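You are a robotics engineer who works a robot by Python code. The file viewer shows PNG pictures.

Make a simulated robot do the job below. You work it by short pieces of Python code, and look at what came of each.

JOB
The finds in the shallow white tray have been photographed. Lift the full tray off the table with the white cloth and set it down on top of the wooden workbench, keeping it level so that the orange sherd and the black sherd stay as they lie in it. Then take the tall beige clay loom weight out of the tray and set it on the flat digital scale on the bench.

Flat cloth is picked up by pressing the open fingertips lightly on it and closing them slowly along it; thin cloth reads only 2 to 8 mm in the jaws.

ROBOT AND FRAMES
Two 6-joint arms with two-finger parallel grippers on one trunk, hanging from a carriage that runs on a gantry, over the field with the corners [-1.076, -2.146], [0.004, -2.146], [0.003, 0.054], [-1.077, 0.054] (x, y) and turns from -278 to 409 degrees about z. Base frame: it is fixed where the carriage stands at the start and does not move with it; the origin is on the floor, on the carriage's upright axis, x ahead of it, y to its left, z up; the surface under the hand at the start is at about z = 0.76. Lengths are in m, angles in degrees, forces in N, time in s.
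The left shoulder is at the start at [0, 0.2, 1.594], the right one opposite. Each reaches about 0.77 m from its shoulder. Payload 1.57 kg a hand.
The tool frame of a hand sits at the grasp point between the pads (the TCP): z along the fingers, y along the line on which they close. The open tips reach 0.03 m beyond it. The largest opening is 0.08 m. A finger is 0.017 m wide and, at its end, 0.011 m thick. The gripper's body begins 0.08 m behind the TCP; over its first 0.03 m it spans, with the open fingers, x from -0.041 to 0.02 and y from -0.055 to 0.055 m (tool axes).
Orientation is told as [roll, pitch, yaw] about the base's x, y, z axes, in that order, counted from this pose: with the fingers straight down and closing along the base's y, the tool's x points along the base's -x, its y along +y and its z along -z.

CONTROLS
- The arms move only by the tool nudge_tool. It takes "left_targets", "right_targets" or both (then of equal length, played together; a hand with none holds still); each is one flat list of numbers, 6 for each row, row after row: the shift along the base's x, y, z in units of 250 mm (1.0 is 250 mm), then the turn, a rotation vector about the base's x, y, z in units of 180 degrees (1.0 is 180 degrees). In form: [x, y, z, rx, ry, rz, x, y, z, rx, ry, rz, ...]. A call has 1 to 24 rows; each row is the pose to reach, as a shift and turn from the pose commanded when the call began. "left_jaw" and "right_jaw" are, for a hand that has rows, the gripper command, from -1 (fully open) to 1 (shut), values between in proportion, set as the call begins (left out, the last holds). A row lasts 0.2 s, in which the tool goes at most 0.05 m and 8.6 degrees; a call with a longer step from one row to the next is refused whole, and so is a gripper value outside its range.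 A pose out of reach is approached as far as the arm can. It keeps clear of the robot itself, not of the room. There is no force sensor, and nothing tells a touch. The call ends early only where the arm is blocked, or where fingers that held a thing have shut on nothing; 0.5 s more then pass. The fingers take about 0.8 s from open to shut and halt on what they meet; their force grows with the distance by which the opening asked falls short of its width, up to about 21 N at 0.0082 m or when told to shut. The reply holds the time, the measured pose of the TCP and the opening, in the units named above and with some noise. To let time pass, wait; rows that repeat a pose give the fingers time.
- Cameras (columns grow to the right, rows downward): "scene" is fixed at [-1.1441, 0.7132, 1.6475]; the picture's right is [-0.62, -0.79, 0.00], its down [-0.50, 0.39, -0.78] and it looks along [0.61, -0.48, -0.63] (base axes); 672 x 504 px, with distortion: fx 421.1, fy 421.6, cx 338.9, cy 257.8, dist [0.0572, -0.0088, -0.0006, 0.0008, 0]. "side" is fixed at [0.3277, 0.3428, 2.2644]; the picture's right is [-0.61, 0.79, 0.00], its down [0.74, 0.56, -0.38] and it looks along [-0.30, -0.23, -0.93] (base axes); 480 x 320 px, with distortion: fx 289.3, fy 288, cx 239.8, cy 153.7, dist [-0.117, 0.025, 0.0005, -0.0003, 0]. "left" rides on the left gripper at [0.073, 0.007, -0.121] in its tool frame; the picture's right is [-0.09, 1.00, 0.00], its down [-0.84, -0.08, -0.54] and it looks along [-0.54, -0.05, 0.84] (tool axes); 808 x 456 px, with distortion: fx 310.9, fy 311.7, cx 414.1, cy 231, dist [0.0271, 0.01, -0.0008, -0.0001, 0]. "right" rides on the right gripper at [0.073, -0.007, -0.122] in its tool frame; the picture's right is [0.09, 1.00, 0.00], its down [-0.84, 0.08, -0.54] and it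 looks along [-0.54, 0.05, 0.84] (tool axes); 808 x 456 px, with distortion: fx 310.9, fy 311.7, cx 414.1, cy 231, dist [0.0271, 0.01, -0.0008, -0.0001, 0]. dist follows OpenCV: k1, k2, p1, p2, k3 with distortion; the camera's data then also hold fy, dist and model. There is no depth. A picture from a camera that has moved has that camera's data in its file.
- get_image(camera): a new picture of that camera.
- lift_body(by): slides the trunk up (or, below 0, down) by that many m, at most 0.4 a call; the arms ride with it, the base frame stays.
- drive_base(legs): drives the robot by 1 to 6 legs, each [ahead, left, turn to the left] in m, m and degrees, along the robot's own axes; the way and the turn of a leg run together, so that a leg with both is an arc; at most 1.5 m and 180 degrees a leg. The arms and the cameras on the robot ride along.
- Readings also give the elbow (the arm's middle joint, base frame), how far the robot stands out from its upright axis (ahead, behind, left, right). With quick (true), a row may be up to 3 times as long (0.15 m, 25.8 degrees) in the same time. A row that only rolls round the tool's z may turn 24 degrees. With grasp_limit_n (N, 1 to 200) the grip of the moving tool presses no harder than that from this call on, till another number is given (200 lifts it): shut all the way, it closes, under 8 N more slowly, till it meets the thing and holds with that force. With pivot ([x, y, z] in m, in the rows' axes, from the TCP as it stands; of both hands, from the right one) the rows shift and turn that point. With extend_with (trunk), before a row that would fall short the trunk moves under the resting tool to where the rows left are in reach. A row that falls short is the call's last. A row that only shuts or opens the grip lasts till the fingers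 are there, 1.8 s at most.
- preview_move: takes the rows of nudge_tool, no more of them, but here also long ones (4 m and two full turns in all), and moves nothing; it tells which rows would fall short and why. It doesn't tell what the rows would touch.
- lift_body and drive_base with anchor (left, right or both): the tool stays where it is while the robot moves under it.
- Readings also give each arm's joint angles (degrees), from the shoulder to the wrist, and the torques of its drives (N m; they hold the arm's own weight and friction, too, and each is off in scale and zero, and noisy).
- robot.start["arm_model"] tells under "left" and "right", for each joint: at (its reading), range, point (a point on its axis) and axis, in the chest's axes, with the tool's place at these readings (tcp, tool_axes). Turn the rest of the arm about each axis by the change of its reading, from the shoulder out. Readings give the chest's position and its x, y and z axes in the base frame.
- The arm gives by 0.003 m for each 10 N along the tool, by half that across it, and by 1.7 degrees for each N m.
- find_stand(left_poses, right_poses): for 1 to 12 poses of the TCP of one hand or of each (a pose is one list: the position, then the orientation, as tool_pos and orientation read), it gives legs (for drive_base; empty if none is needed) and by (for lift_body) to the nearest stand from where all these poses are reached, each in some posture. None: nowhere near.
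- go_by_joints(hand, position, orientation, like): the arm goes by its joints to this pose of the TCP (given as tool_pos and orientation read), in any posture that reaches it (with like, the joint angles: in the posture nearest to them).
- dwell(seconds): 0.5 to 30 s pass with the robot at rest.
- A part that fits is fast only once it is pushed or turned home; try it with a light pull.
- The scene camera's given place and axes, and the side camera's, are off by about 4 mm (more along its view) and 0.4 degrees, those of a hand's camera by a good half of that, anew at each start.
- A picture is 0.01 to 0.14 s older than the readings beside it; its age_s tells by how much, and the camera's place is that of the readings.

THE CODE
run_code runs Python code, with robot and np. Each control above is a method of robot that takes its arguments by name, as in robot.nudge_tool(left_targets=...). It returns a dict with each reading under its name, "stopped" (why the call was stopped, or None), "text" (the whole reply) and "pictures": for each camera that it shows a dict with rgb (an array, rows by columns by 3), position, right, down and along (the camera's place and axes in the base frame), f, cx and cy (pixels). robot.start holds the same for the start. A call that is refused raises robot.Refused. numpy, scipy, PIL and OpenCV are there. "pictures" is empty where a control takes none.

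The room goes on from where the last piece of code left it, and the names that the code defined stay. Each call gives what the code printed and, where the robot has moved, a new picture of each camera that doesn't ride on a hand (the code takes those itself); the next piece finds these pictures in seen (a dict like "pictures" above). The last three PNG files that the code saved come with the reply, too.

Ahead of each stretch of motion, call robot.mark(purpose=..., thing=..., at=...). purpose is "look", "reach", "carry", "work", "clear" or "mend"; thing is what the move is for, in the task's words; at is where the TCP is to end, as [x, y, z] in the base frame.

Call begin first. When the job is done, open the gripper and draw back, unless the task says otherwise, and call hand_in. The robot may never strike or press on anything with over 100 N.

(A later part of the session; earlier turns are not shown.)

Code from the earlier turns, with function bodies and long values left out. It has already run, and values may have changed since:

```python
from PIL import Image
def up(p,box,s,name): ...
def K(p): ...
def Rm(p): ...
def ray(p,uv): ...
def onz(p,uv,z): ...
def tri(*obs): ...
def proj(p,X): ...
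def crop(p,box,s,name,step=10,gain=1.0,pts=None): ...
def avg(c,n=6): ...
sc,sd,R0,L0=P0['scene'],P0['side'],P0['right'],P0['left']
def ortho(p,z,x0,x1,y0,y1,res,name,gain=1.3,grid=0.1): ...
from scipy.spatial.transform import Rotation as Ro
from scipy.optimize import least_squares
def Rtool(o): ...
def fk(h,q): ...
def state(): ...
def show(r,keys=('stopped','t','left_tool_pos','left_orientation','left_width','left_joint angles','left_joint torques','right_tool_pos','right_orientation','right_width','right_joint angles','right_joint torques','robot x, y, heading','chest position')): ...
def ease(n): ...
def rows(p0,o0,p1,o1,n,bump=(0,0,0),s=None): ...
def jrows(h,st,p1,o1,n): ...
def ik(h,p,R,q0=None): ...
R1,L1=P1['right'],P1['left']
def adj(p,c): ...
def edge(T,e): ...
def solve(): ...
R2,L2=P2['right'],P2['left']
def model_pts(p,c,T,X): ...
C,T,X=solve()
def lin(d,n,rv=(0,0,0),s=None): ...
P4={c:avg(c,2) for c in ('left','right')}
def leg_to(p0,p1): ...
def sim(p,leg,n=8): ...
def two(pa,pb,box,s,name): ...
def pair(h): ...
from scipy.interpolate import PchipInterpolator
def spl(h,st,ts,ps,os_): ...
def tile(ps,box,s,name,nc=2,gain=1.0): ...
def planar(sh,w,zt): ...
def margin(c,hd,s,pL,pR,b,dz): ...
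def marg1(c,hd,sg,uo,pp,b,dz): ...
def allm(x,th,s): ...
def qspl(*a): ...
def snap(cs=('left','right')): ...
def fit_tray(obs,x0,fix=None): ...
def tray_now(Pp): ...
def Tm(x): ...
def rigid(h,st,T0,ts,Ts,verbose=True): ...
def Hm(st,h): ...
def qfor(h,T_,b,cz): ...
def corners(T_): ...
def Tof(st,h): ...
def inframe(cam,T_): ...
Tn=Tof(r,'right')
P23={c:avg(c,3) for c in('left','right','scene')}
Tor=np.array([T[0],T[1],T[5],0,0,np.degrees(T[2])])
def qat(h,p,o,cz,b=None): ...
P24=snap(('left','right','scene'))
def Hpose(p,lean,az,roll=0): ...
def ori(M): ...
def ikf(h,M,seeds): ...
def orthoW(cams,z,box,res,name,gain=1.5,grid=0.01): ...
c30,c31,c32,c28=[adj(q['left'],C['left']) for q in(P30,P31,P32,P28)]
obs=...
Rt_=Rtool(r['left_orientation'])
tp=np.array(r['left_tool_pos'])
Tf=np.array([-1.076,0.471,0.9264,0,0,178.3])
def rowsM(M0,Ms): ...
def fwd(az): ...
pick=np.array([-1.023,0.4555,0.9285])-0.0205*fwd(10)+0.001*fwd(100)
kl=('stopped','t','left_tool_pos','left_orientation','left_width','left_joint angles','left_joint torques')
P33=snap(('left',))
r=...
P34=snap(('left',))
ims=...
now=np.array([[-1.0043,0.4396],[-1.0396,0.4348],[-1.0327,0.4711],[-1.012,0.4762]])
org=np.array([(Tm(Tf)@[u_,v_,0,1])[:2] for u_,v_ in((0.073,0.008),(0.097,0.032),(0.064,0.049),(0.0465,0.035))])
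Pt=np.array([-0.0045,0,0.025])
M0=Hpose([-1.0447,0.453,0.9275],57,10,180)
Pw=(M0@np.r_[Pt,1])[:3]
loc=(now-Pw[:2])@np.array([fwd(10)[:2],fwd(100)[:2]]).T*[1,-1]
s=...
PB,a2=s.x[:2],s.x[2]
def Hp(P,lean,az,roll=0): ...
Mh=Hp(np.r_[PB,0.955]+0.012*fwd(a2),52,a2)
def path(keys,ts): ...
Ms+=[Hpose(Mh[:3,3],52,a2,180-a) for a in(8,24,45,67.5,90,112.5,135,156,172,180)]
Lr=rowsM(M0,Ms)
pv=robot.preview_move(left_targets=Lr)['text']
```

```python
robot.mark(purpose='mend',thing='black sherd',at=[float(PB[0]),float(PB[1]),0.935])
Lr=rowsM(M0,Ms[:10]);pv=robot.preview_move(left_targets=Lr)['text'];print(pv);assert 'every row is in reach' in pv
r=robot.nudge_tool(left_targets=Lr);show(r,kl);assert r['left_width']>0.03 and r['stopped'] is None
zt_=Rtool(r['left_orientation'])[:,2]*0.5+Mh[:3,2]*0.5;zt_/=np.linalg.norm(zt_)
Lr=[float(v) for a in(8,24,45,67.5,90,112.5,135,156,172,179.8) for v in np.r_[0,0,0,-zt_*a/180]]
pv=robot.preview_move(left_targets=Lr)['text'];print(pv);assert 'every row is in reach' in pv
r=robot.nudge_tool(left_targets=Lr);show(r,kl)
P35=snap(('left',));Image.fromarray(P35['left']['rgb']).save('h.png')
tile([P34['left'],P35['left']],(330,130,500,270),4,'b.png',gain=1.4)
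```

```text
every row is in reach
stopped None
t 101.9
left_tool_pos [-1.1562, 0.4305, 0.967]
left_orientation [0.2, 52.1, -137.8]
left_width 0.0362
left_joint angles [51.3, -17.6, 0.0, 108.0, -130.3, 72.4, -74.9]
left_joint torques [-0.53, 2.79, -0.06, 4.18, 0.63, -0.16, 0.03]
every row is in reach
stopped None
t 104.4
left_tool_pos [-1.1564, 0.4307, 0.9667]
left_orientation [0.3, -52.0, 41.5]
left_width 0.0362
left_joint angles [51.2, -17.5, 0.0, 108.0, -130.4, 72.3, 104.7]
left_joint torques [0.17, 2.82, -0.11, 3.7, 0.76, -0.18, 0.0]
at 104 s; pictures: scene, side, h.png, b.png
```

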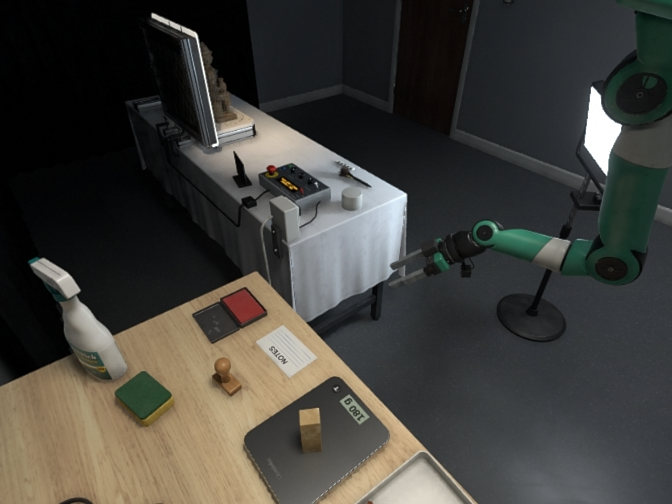

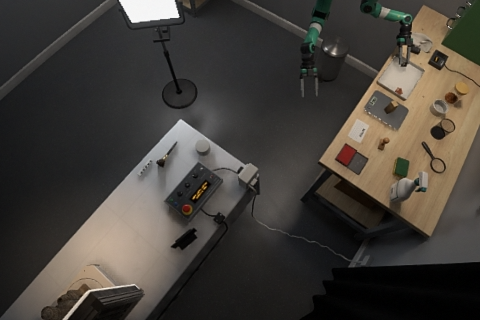

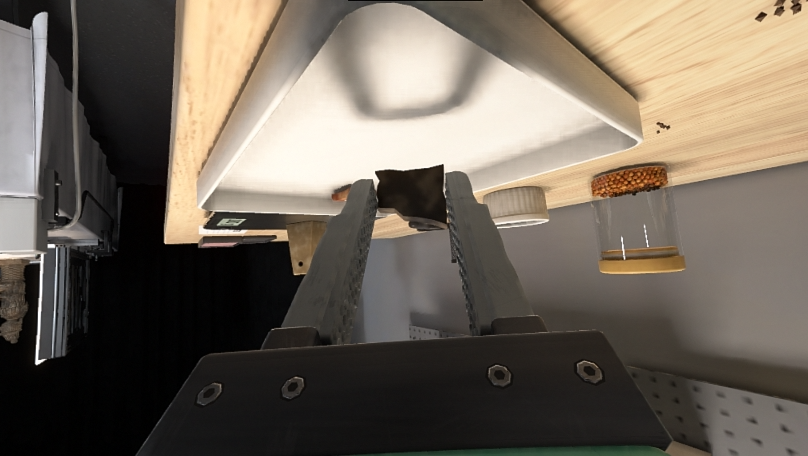

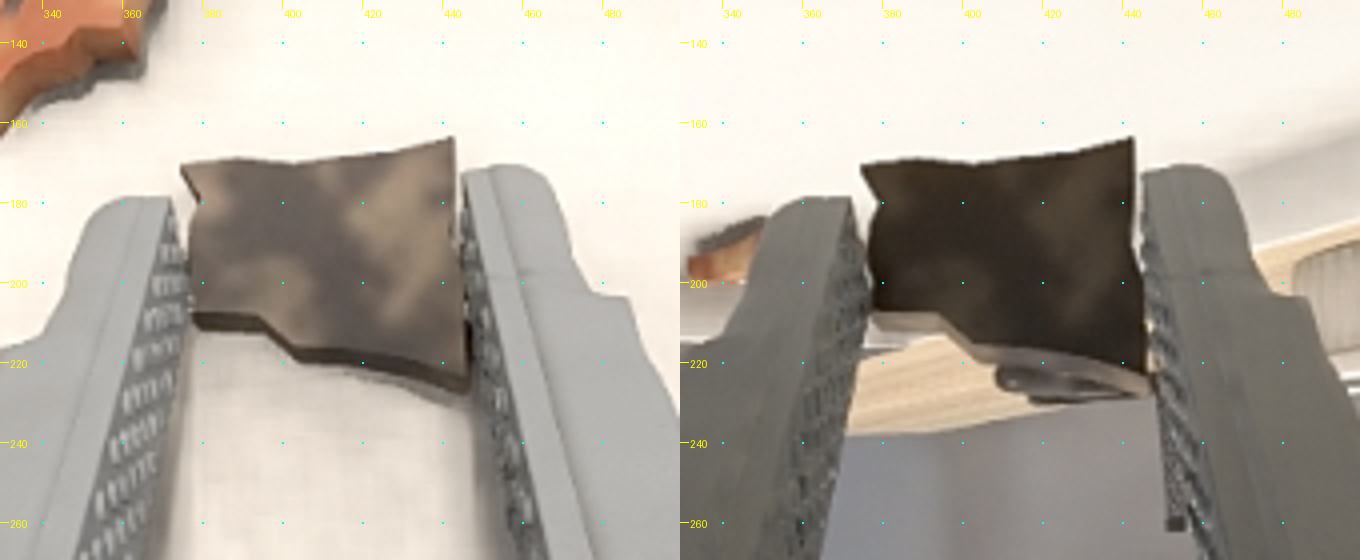

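```python
FL=0.9036
def PP(f,h): return np.r_[PB,FL+h]+f*fwd(a2)
M0=Hpose([-1.1564,0.4307,0.9668],52,a2);P0_=(M0@np.r_[Pt,1])[:3]
ks_=path([np.r_[P0_,52],np.r_[PP(0.012,0.021),52],np.r_[PP(0.005,0.0172),52],np.r_[PP(-0.001,0.0148),52]],[4,7,10])
Ms=[Hp(k[:3],k[3],a2) for k in ks_];Lr=rowsM(M0,Ms)
pv=robot.preview_move(left_targets=Lr)['text'];print(pv);assert 'every row is in reach' in pv
r=robot.nudge_tool(left_targets=Lr);show(r,kl);Mc=Ms[-1];print(Mc[:3,3])
P36=snap(('left',));Image.fromarray(P36['left']['rgb']).save('h.png')
tile([P35['left'],P36['left']],(330,130,500,270),4,'b.png',gain=1.6)
```

```text
every row is in reach
stopped None
t 106.7
left_tool_pos [-1.1655, 0.4224, 0.9299]
left_orientation [0.7, -52.2, 41.1]
left_width 0.0364
left_joint angles [55.2, -16.9, 0.0, 98.5, -127.3, 69.9, 94.6]
left_joint torques [-0.26, 2.2, -0.06, 3.82, 0.47, 0.01, 0.03]
[-1.1665  0.4225  0.9302]
at 107 s; pictures: scene, side, h.png, b.png
```

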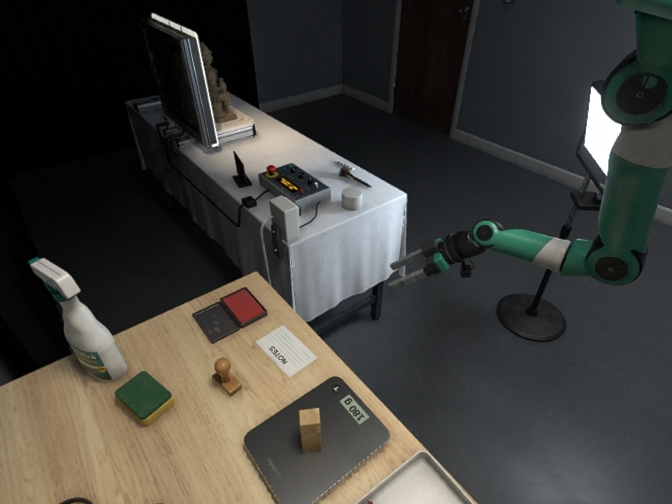

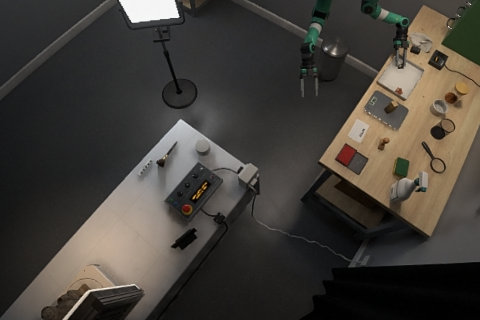

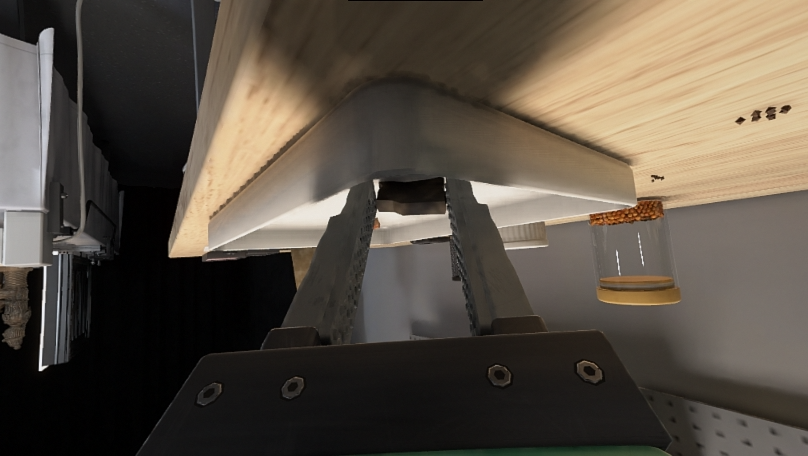

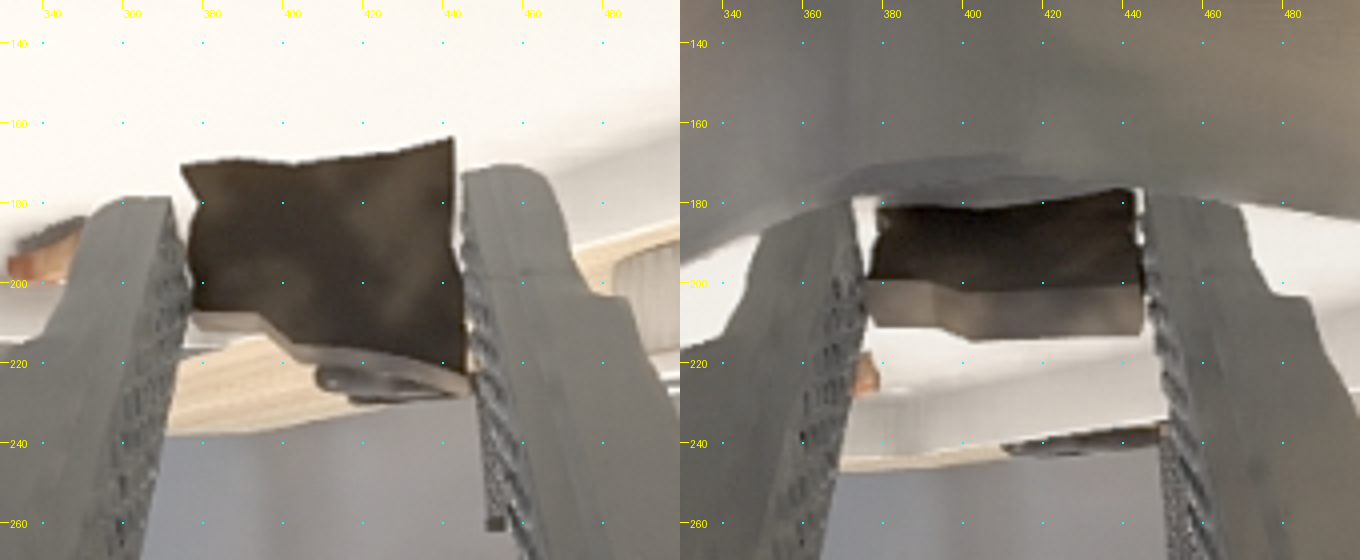

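```python
ks_=path([np.r_[PP(-0.001,0.0148),52],np.r_[PP(0.0005,0.0122),27]],[6])
Ms=[Hp(k[:3],k[3],a2) for k in ks_];Lr=rowsM(Mc,Ms);print([round(float((M@[0.0085,0,0.03,1])[2]-FL),4) for M in Ms])
pv=robot.preview_move(left_targets=Lr)['text'];print(pv);assert 'every row is in reach' in pv
r=robot.nudge_tool(left_targets=Lr);show(r,kl);Mc=Ms[-1]
P37=snap(('left',))
r=robot.nudge_tool(left_targets=[0]*6,left_jaw=-0.45);show(r,kl)
P38=snap(('left',));Image.fromarray(P38['left']['rgb']).save('h.png')
tile([P37['left'],P38['left']],(330,130,500,270),4,'b.png',gain=1.6)
orthoW([c32,c28],0.915,(-1.02,-0.93,0.47,0.54),0.00013,'a.png')
```

```text
[0.0014, 0.0013, 0.0014, 0.0015, 0.0017, 0.0018]
every row is in reach
stopped None
t 108.5
left_tool_pos [-1.1615, 0.4274, 0.9379]
left_orientation [0.3, -26.9, 41.5]
left_width 0.0366
left_joint angles [33.6, -10.8, 0.0, 110.3, -159.7, 81.5, 130.6]
left_joint torques [-0.43, 4.09, -0.13, 3.35, 0.18, -0.26, 0.03]
stopped None
t 109.2
left_tool_pos [-1.1615, 0.4274, 0.9378]
left_orientation [0.3, -26.9, 41.5]
left_width 0.0585
left_joint angles [33.6, -10.8, 0.0, 110.3, -159.7, 81.6, 130.6]
left_joint torques [-0.15, 4.01, -0.12, 3.99, 0.31, -0.34, -0.01]
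at 109 s; pictures: scene, side, h.png, b.png, a.png
```

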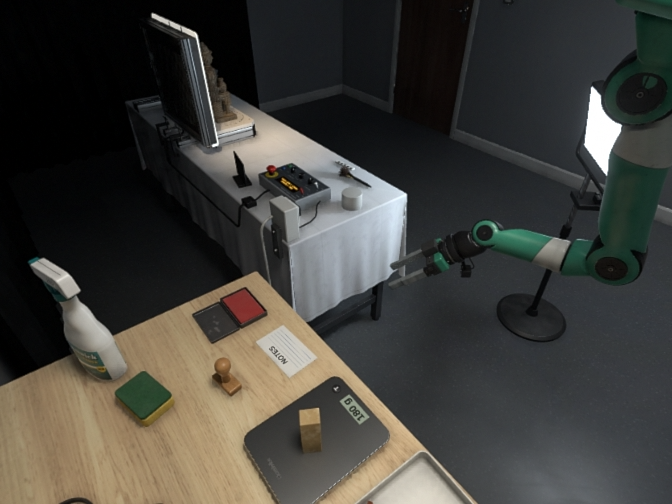

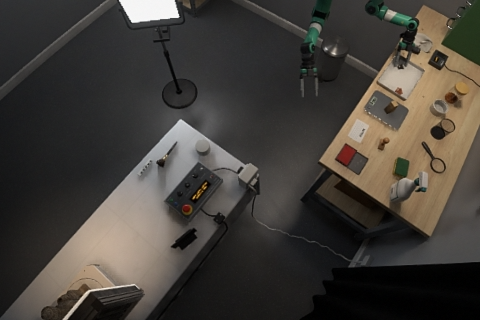

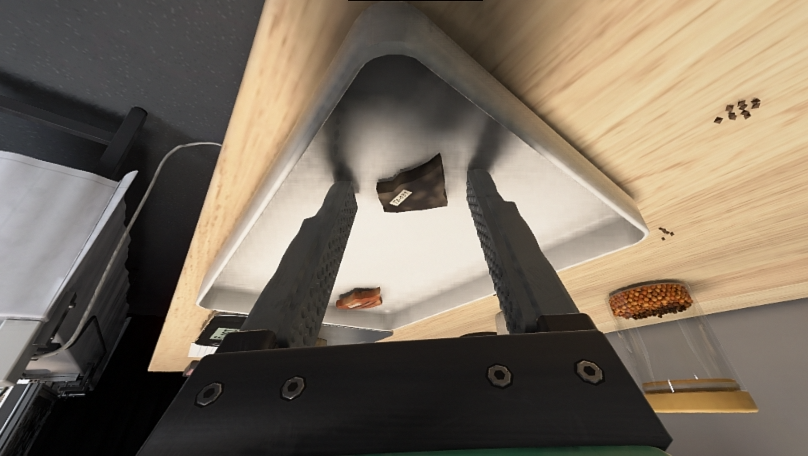

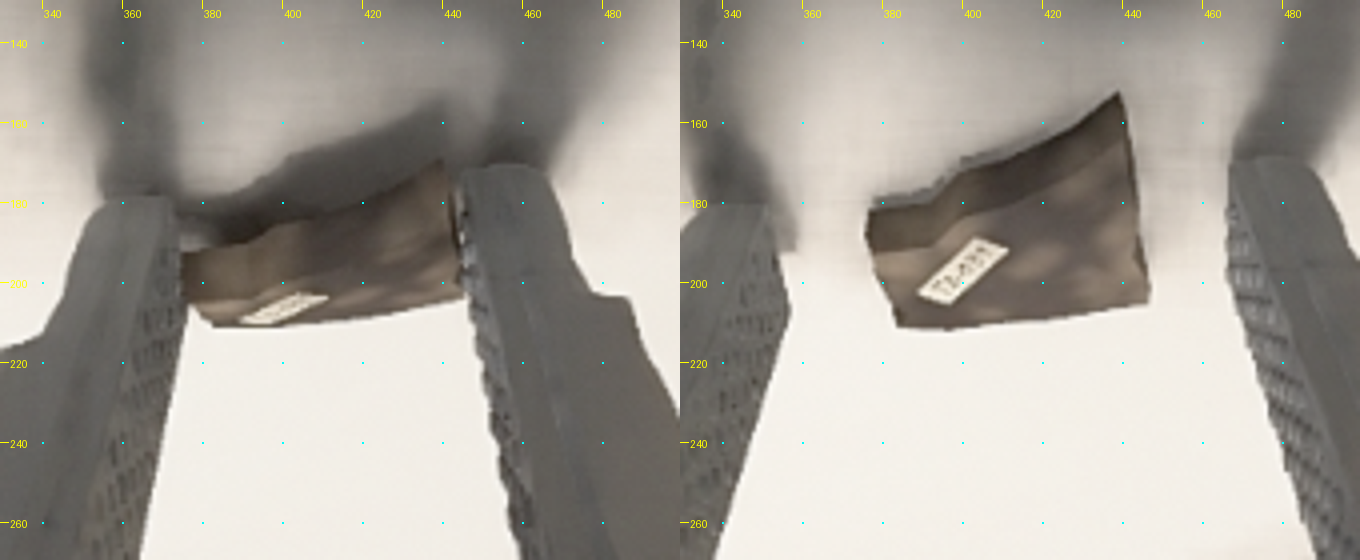

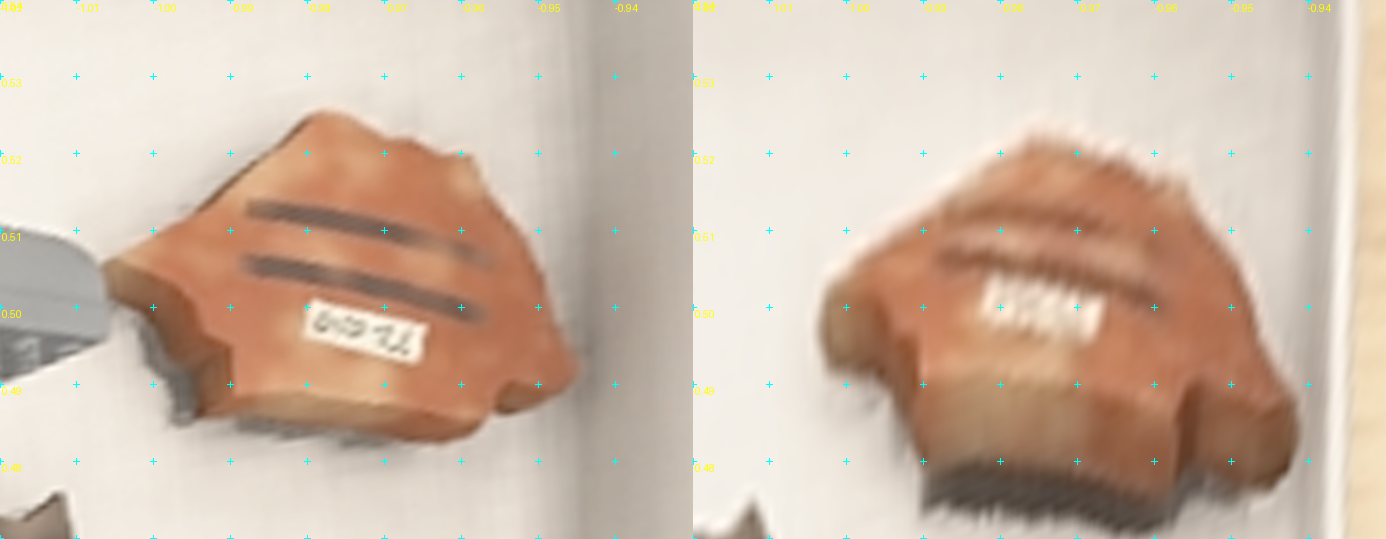

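```python
c38=inframe(adj(P38['left'],C['left']),Tf)
Mi=np.linalg.inv(Tm(Tor));bl0=(Mi@np.r_[X['blab'],1])[:3];ol0=(Mi@np.r_[X['lab'],1])[:3]
bl=onz(c38,(400,196.7),bl0[2]);e1,e2=onz(c38,(392.5,204),bl0[2]),onz(c38,(407.7,189.7),bl0[2]);print(bl,bl0,np.degrees(np.arctan2(*(e2-e1)[1::-1])))
assert np.linalg.norm(bl-bl0)<0.008
g=np.array([-0.974,0.5042,0.9348])-0.0102*fwd(-9);print(g)
robot.mark(purpose='mend',thing='orange sherd',at=[float(v) for v in g])
M0=Hpose([-1.1615,0.4274,0.9378],27,41.6)
Ms=[Hpose(k[:3],k[3],k[4]) for k in path([np.r_[M0[:3,3],27,41.6],[-1.159,0.429,0.957,30,40],np.r_[g+[-0.004,-0.001,0.024],35,-8.5],np.r_[g,35,-9]],[2,11,14])]
Lr=rowsM(M0,Ms);pv=robot.preview_move(left_targets=Lr)['text'];print(pv);assert 'every row is in reach' in pv
r=robot.nudge_tool(left_targets=Lr,left_jaw=-0.55);show(r,kl)
P39=snap(('left',));Image.fromarray(P39['left']['rgb']).save('h.png');crop(P39['left'],(320,110,510,260),6,'b.png',10,gain=1.3)
```

```text
[ 0.0671  0.0379 -0.0143] [ 0.0704  0.0376 -0.0143] 3.7184626646309575
[-0.9841  0.5058  0.9348]
every row is in reach
stopped None
t 112.4
left_tool_pos [-0.9811, 0.5062, 0.935]
left_orientation [-0.1, -35.2, -8.8]
left_width 0.0625
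left_joint angles [14.7, 27.8, 0.0, 54.3, -144.5, 78.6, 92.7]
left_joint torques [-0.23, 10.73, -0.09, 3.85, 0.42, -0.1, 0.05]
at 112 s; pictures: scene, side, h.png, b.png
```

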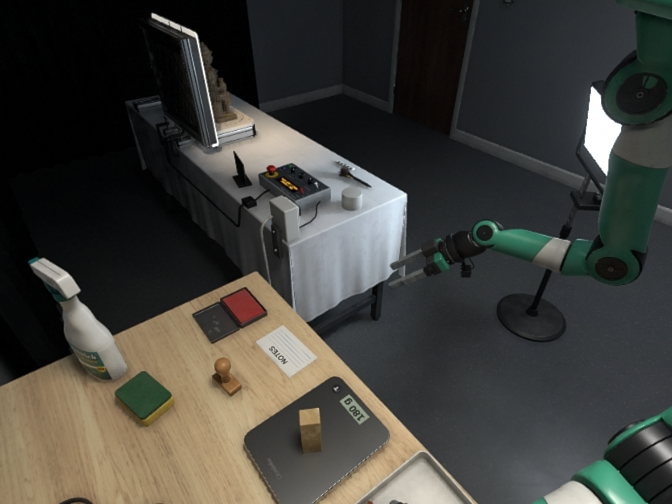

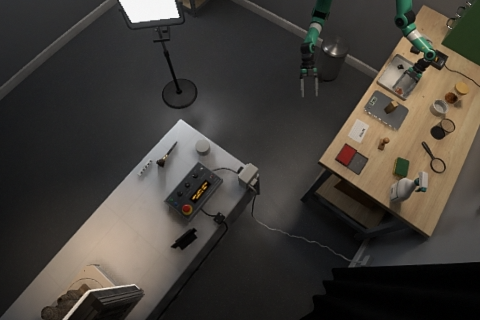

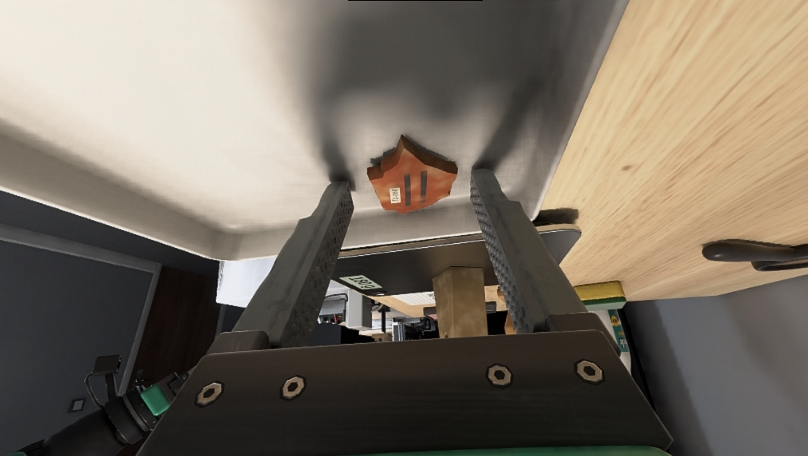

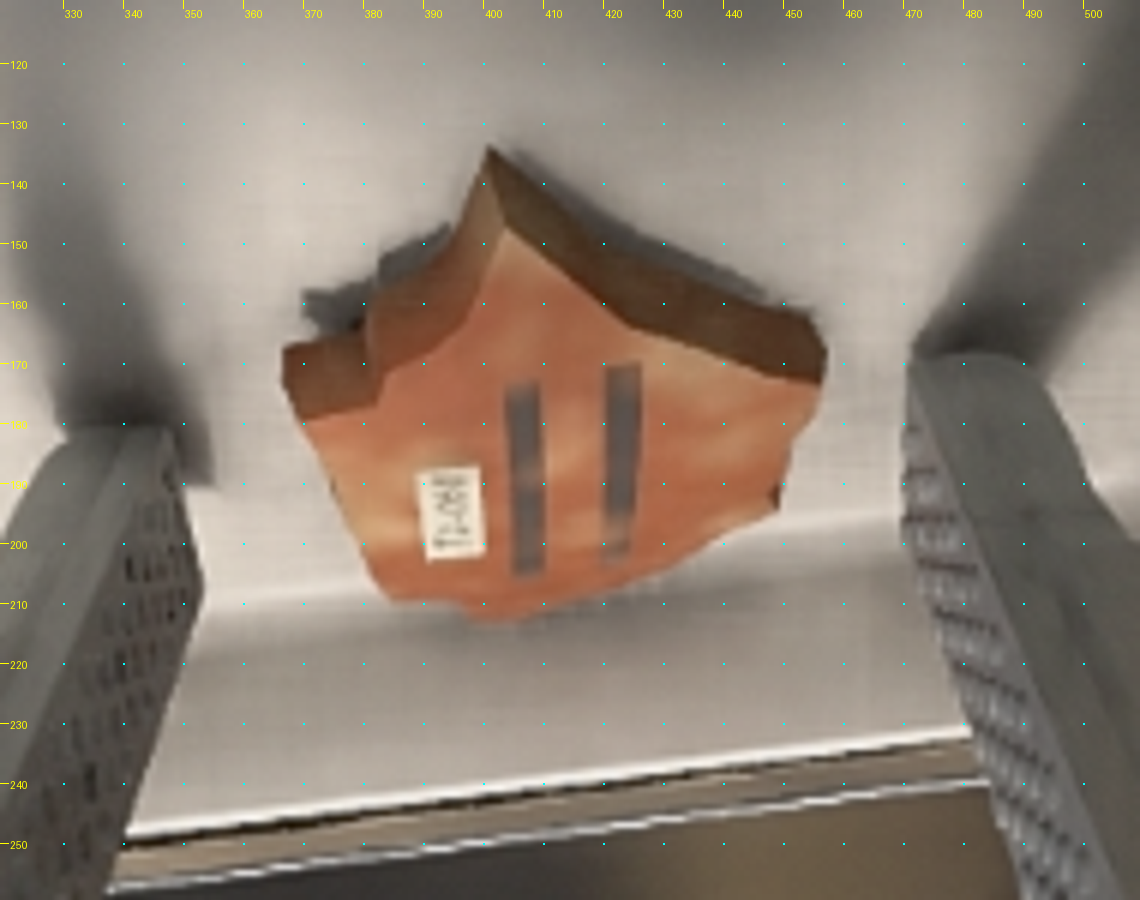

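```python
r=robot.nudge_tool(left_targets=[0]*6,left_jaw=1,grasp_limit_n=5);show(r,kl)
P40=snap(('left',));crop(P40['left'],(320,110,510,260),6,'b.png',10,gain=1.3)
ims=[np.array(ortho(inframe(adj(q,C[c]),TT),ol0[2],-0.14,-0.03,-0.07,0.01,0.0002,'t.bmp',grid=0.01,gain=1.5)) for q,c,TT in((R1,'right',Tor),(R2,'right',Tor),(L2,'left',Tor),(P40['left'],'left',Tf))]
Image.fromarray(np.vstack([np.hstack(ims[:2]),np.hstack(ims[2:])])).save('a.png');print(ol0)
```

```text
stopped None
t 114.3
left_tool_pos [-0.9812, 0.5062, 0.9349]
left_orientation [-0.1, -35.2, -8.8]
left_width 0.0417
left_joint angles [14.7, 27.8, 0.0, 54.4, -144.5, 78.6, 92.7]
left_joint torques [-0.1, 11.19, -0.1, 3.55, 0.52, -0.04, -0.02]
[-0.0691 -0.0115 -0.0111]
at 114 s; pictures: scene, side, b.png, a.png
```

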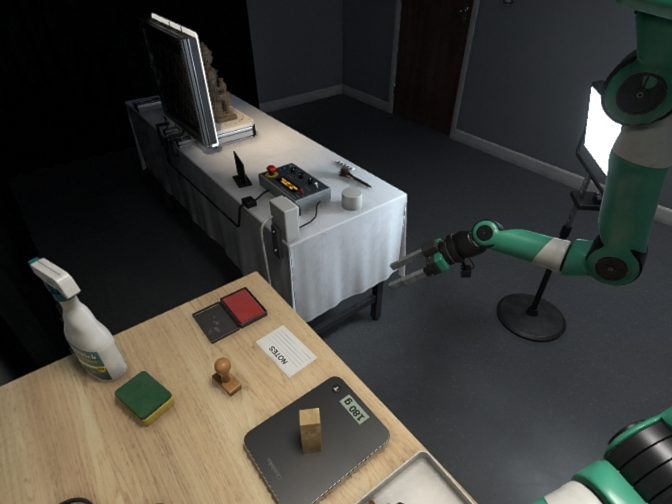

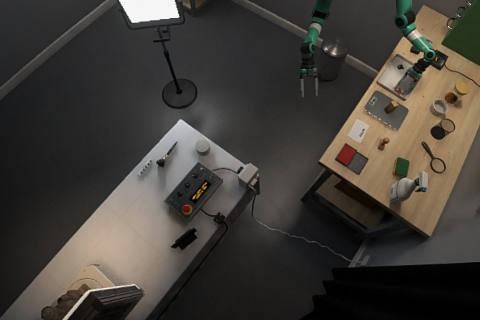

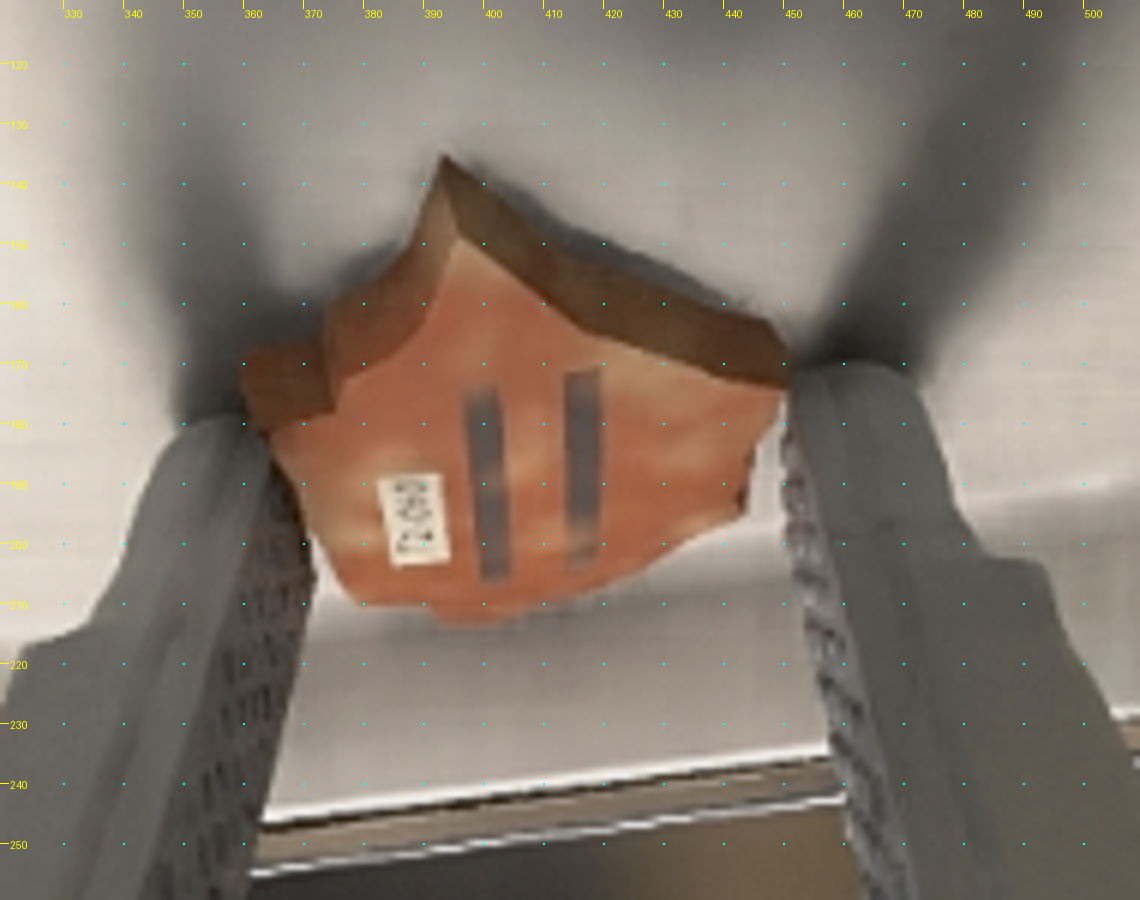

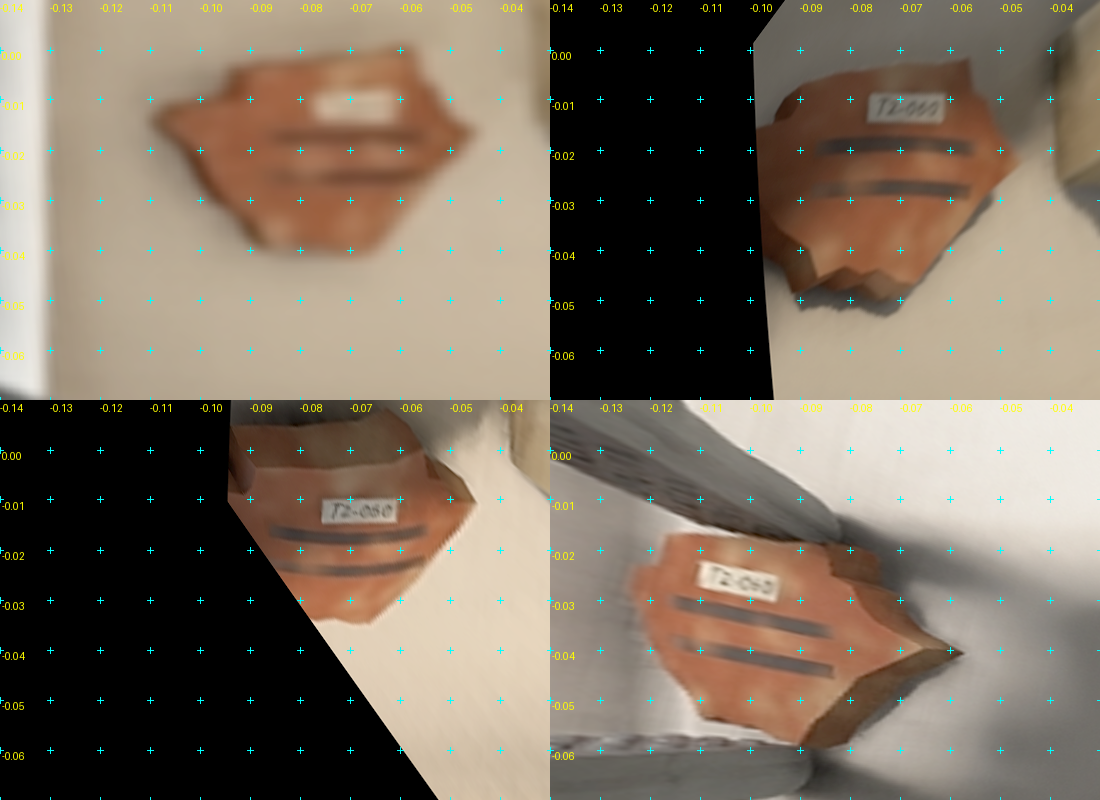

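```python
a0=(Tm(Tf)@[-0.102,-0.026,-0.0111,1])[:3];a1=(Tm(Tf)@np.r_[ol0,1])[:3]
S0=np.r_[a0,0,0,0];S1=np.r_[a1,0,0,10.5];up=np.array([0,0,0.004,0,0,0])
Lr=rigid('left',r,S0,[2,6,8],[S0+0.1*(S1-S0)+up,S0+0.95*(S1-S0)+up,S1],verbose=False)
robot.mark(purpose='mend',thing='orange sherd',at=[float(v) for v in np.array(r['left_tool_pos'])+np.array(Lr[-6:-3])*.25])
pv=robot.preview_move(left_targets=Lr)['text'];print(pv);assert 'every row is in reach' in pv
r=robot.nudge_tool(left_targets=Lr);show(r,kl)
if r['stopped'] is None:
    r=robot.nudge_tool(left_targets=[0]*6,left_jaw=-0.55);show(r,kl)
P41=snap(('left',));Image.fromarray(P41['left']['rgb']).save('h.png')
ims=[np.array(ortho(inframe(adj(q,C[c]),TT),ol0[2],-0.13,-0.02,-0.06,0.02,0.0002,'t.bmp',grid=0.01,gain=1.5)) for q,c,TT in((R1,'right',Tor),(P41['left'],'left',Tf))]
Image.fromarray(np.hstack(ims)).save('a.png')
```

```text
every row is in reach
stopped None
t 116.4
left_tool_pos [-1.018, 0.491, 0.9334]
left_orientation [0.2, -35.1, 1.6]
left_width 0.0414
left_joint angles [18.4, 16.2, 0.0, 73.3, -146.0, 80.6, 102.5]
left_joint torques [0.14, 8.21, -0.09, 3.66, 0.26, -0.02, -0.03]
stopped None
t 117.1
left_tool_pos [-1.0185, 0.4912, 0.933]
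left_orientation [0.2, -35.1, 1.6]
left_width 0.0625
left_joint angles [18.4, 16.1, 0.0, 73.2, -146.0, 80.4, 102.4]
left_joint torques [-0.16, 8.87, -0.1, 3.89, 0.48, -0.17, 0.0]
at 117 s; pictures: scene, side, h.png, a.png
```

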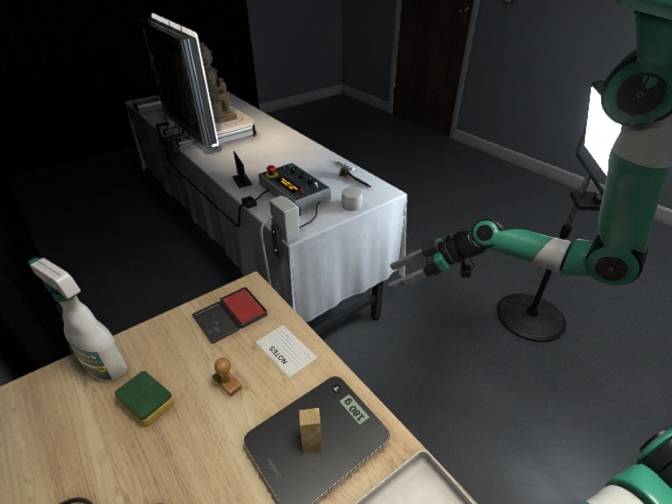

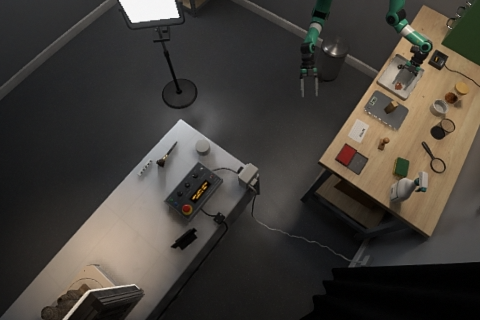

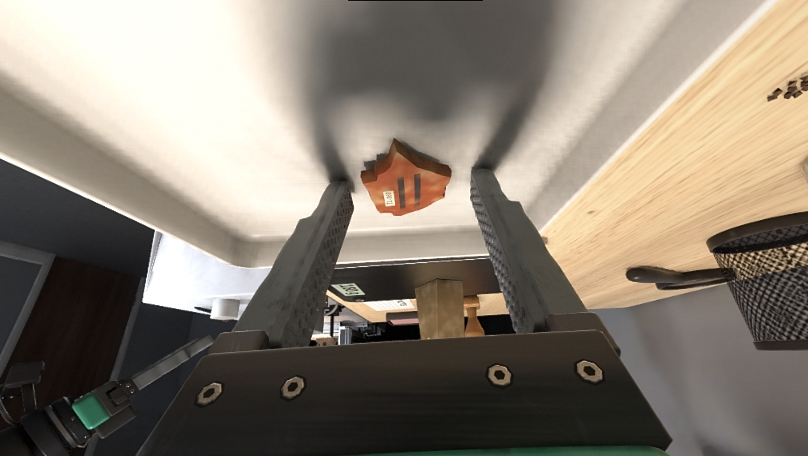

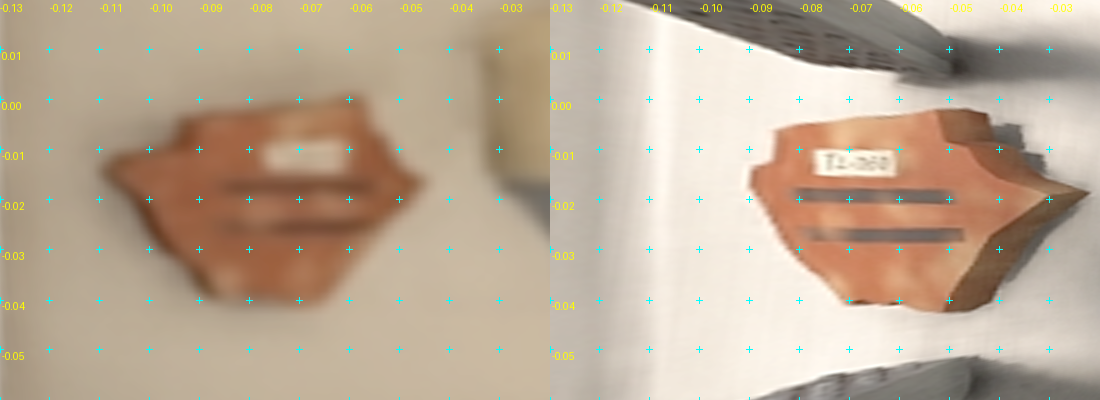

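```python
robot.mark(purpose='clear',thing='orange sherd',at=[-1.13,0.39,1.07])
M0=Hpose(r['left_tool_pos'],35,1.6)
Ms=[Hpose(k[:3],k[3],k[4]) for k in path([np.r_[M0[:3,3],35,1.6],np.r_[M0[:3,3]+[0,0,0.008],35,1.6],np.r_[M0[:3,3]+[-0.008,-0.004,0.055],35,3],[-1.13,0.39,1.07,35,18]],[1,3,9])]
Lr=rowsM(M0,Ms);pv=robot.preview_move(left_targets=Lr)['text'];print(pv);assert 'every row is in reach' in pv
r=robot.nudge_tool(left_targets=Lr);show(r)
PF={c:avg(c,4) for c in('left','right','scene','side')}
Image.fromarray(np.vstack([PF['left']['rgb'],PF['right']['rgb']])).save('h.png')
tile([sd,PF['side']],(310,0,480,240),4,'a.png')
d1=np.abs(PF['scene']['rgb'].astype(int)-sc['rgb']).clip(0,85).astype(np.uint8)*3
ims=[np.array(ortho(inframe(adj(q,C['side']),TT),-0.0145,-0.168,0.168,-0.126,0.126,0.0005,'t.bmp',grid=0.04,gain=1.3))[:504,:672] for q,TT in((sd,Tor),(PF['side'],Tf))]
Image.fromarray(np.vstack([np.hstack([PF['scene']['rgb'],d1]),np.hstack(ims)])).save('b.png')
```

```text
every row is in reach
stopped None
t 119.6
left_tool_pos [-1.1294, 0.3887, 1.0692]
left_orientation [0.4, -34.9, 17.7]
left_width 0.0625
left_joint angles [37.9, -6.0, 0.0, 135.4, -142.0, 115.0, 123.2]
left_joint torques [0.12, 4.58, -0.12, 3.31, 0.43, -0.27, -0.03]
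right_tool_pos [-0.6083, 0.0996, 0.9582]
right_orientation [0.0, -53.0, 43.7]
right_width 0.0641
right_joint angles [42.5, -19.7, 0.0, 106.4, 34.2, -42.6, -44.6]
right_joint torques [0.27, 1.16, -0.15, 4.75, 0.37, 0.51, -0.04]
robot x, y, heading [-1.0625, 0.0394, 57.7]
chest position [-1.0637, 0.0392, 1.4365]
at 120 s; pictures: scene, side, h.png, a.png, b.png
```

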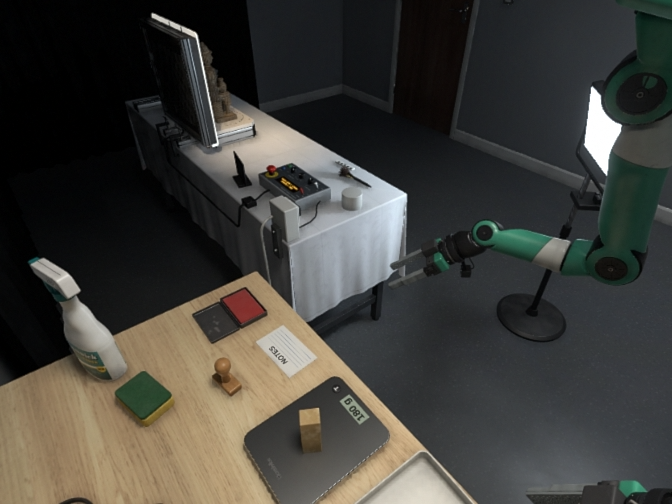

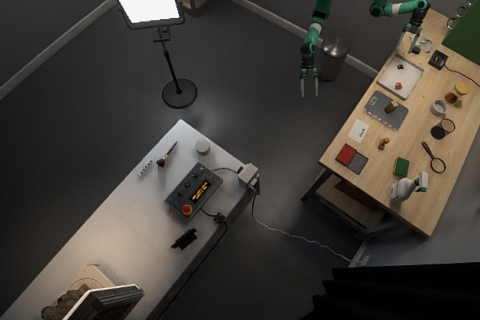

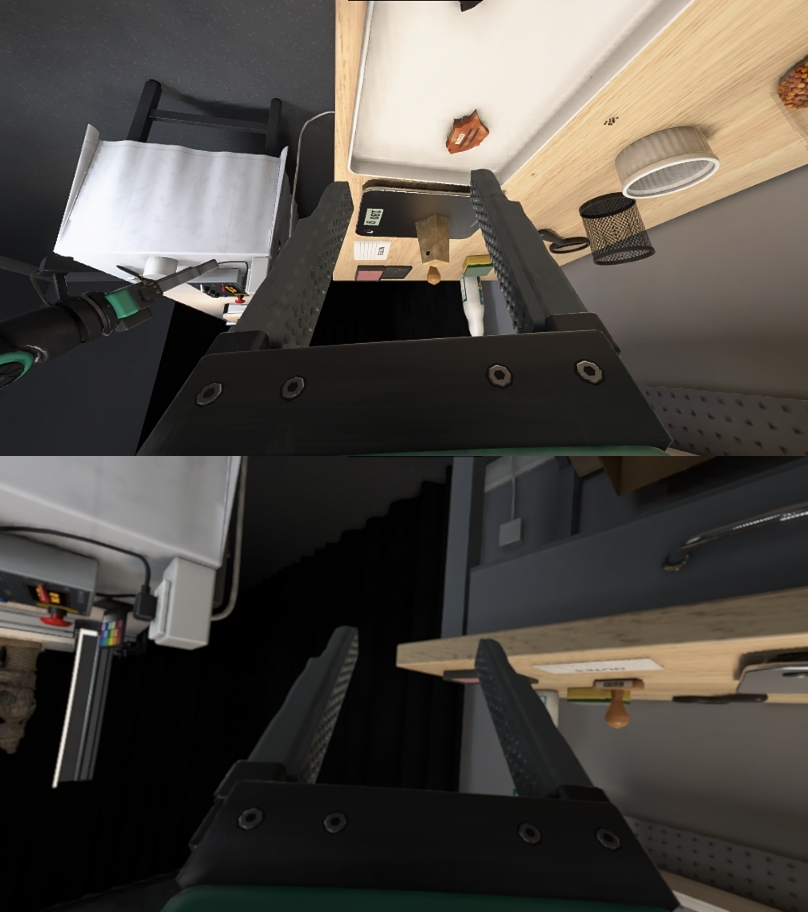

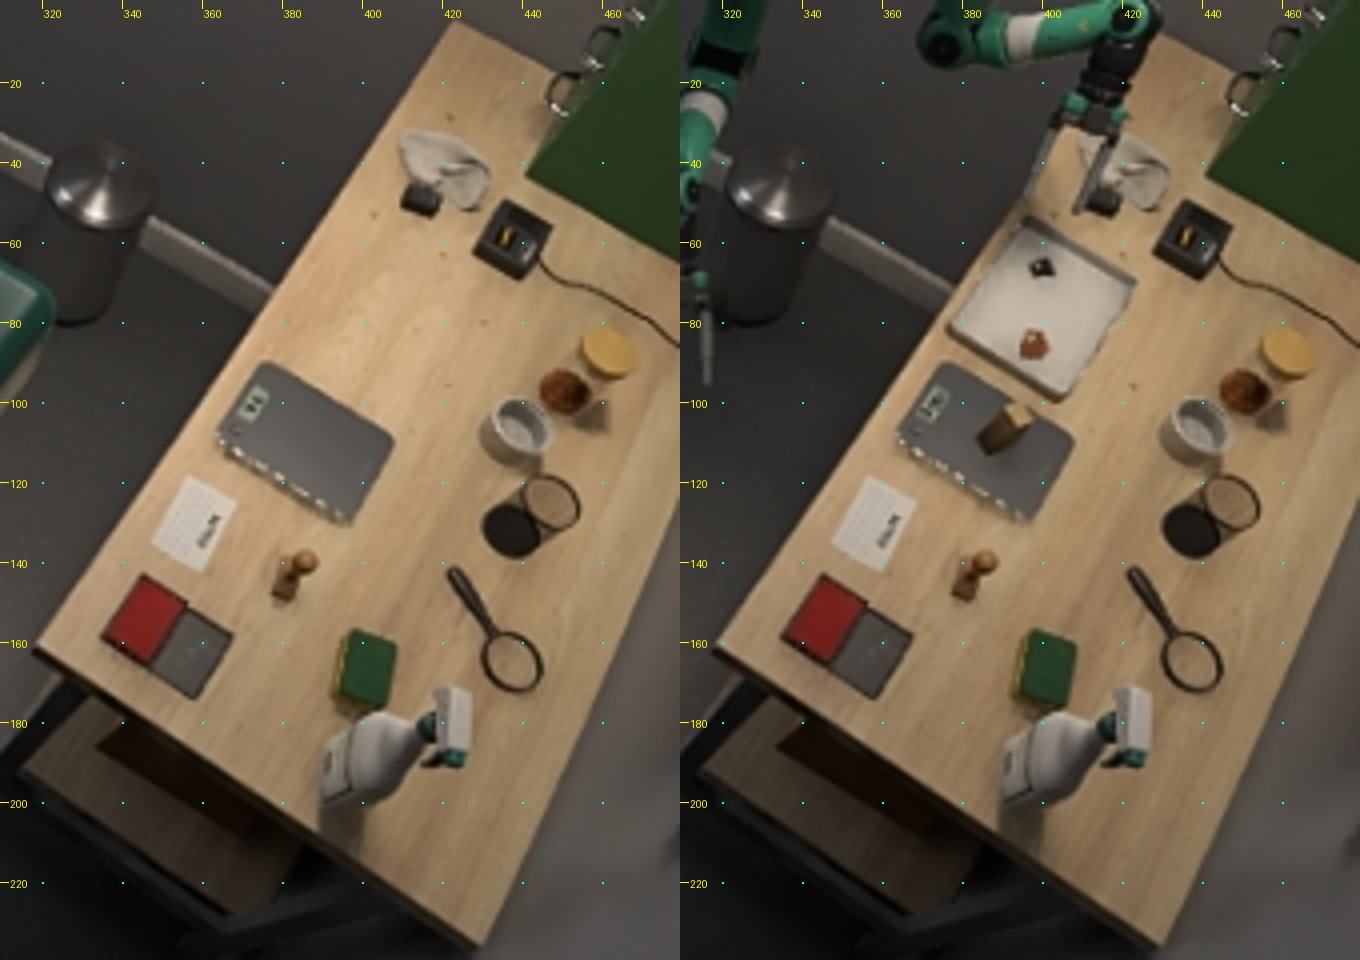

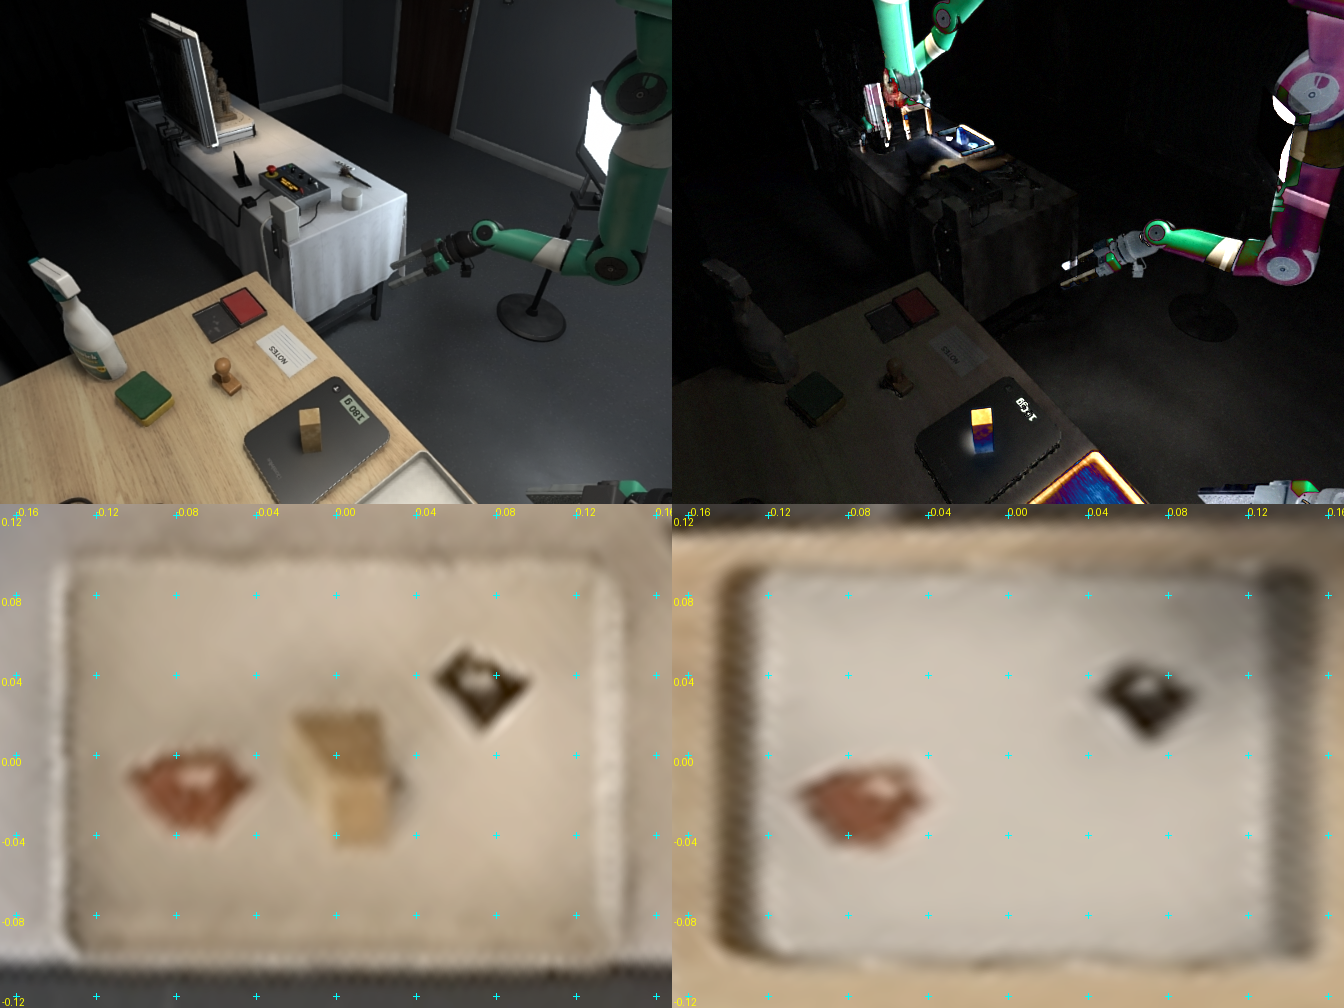

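Request:
hand_in()

```text
Handed in.
```

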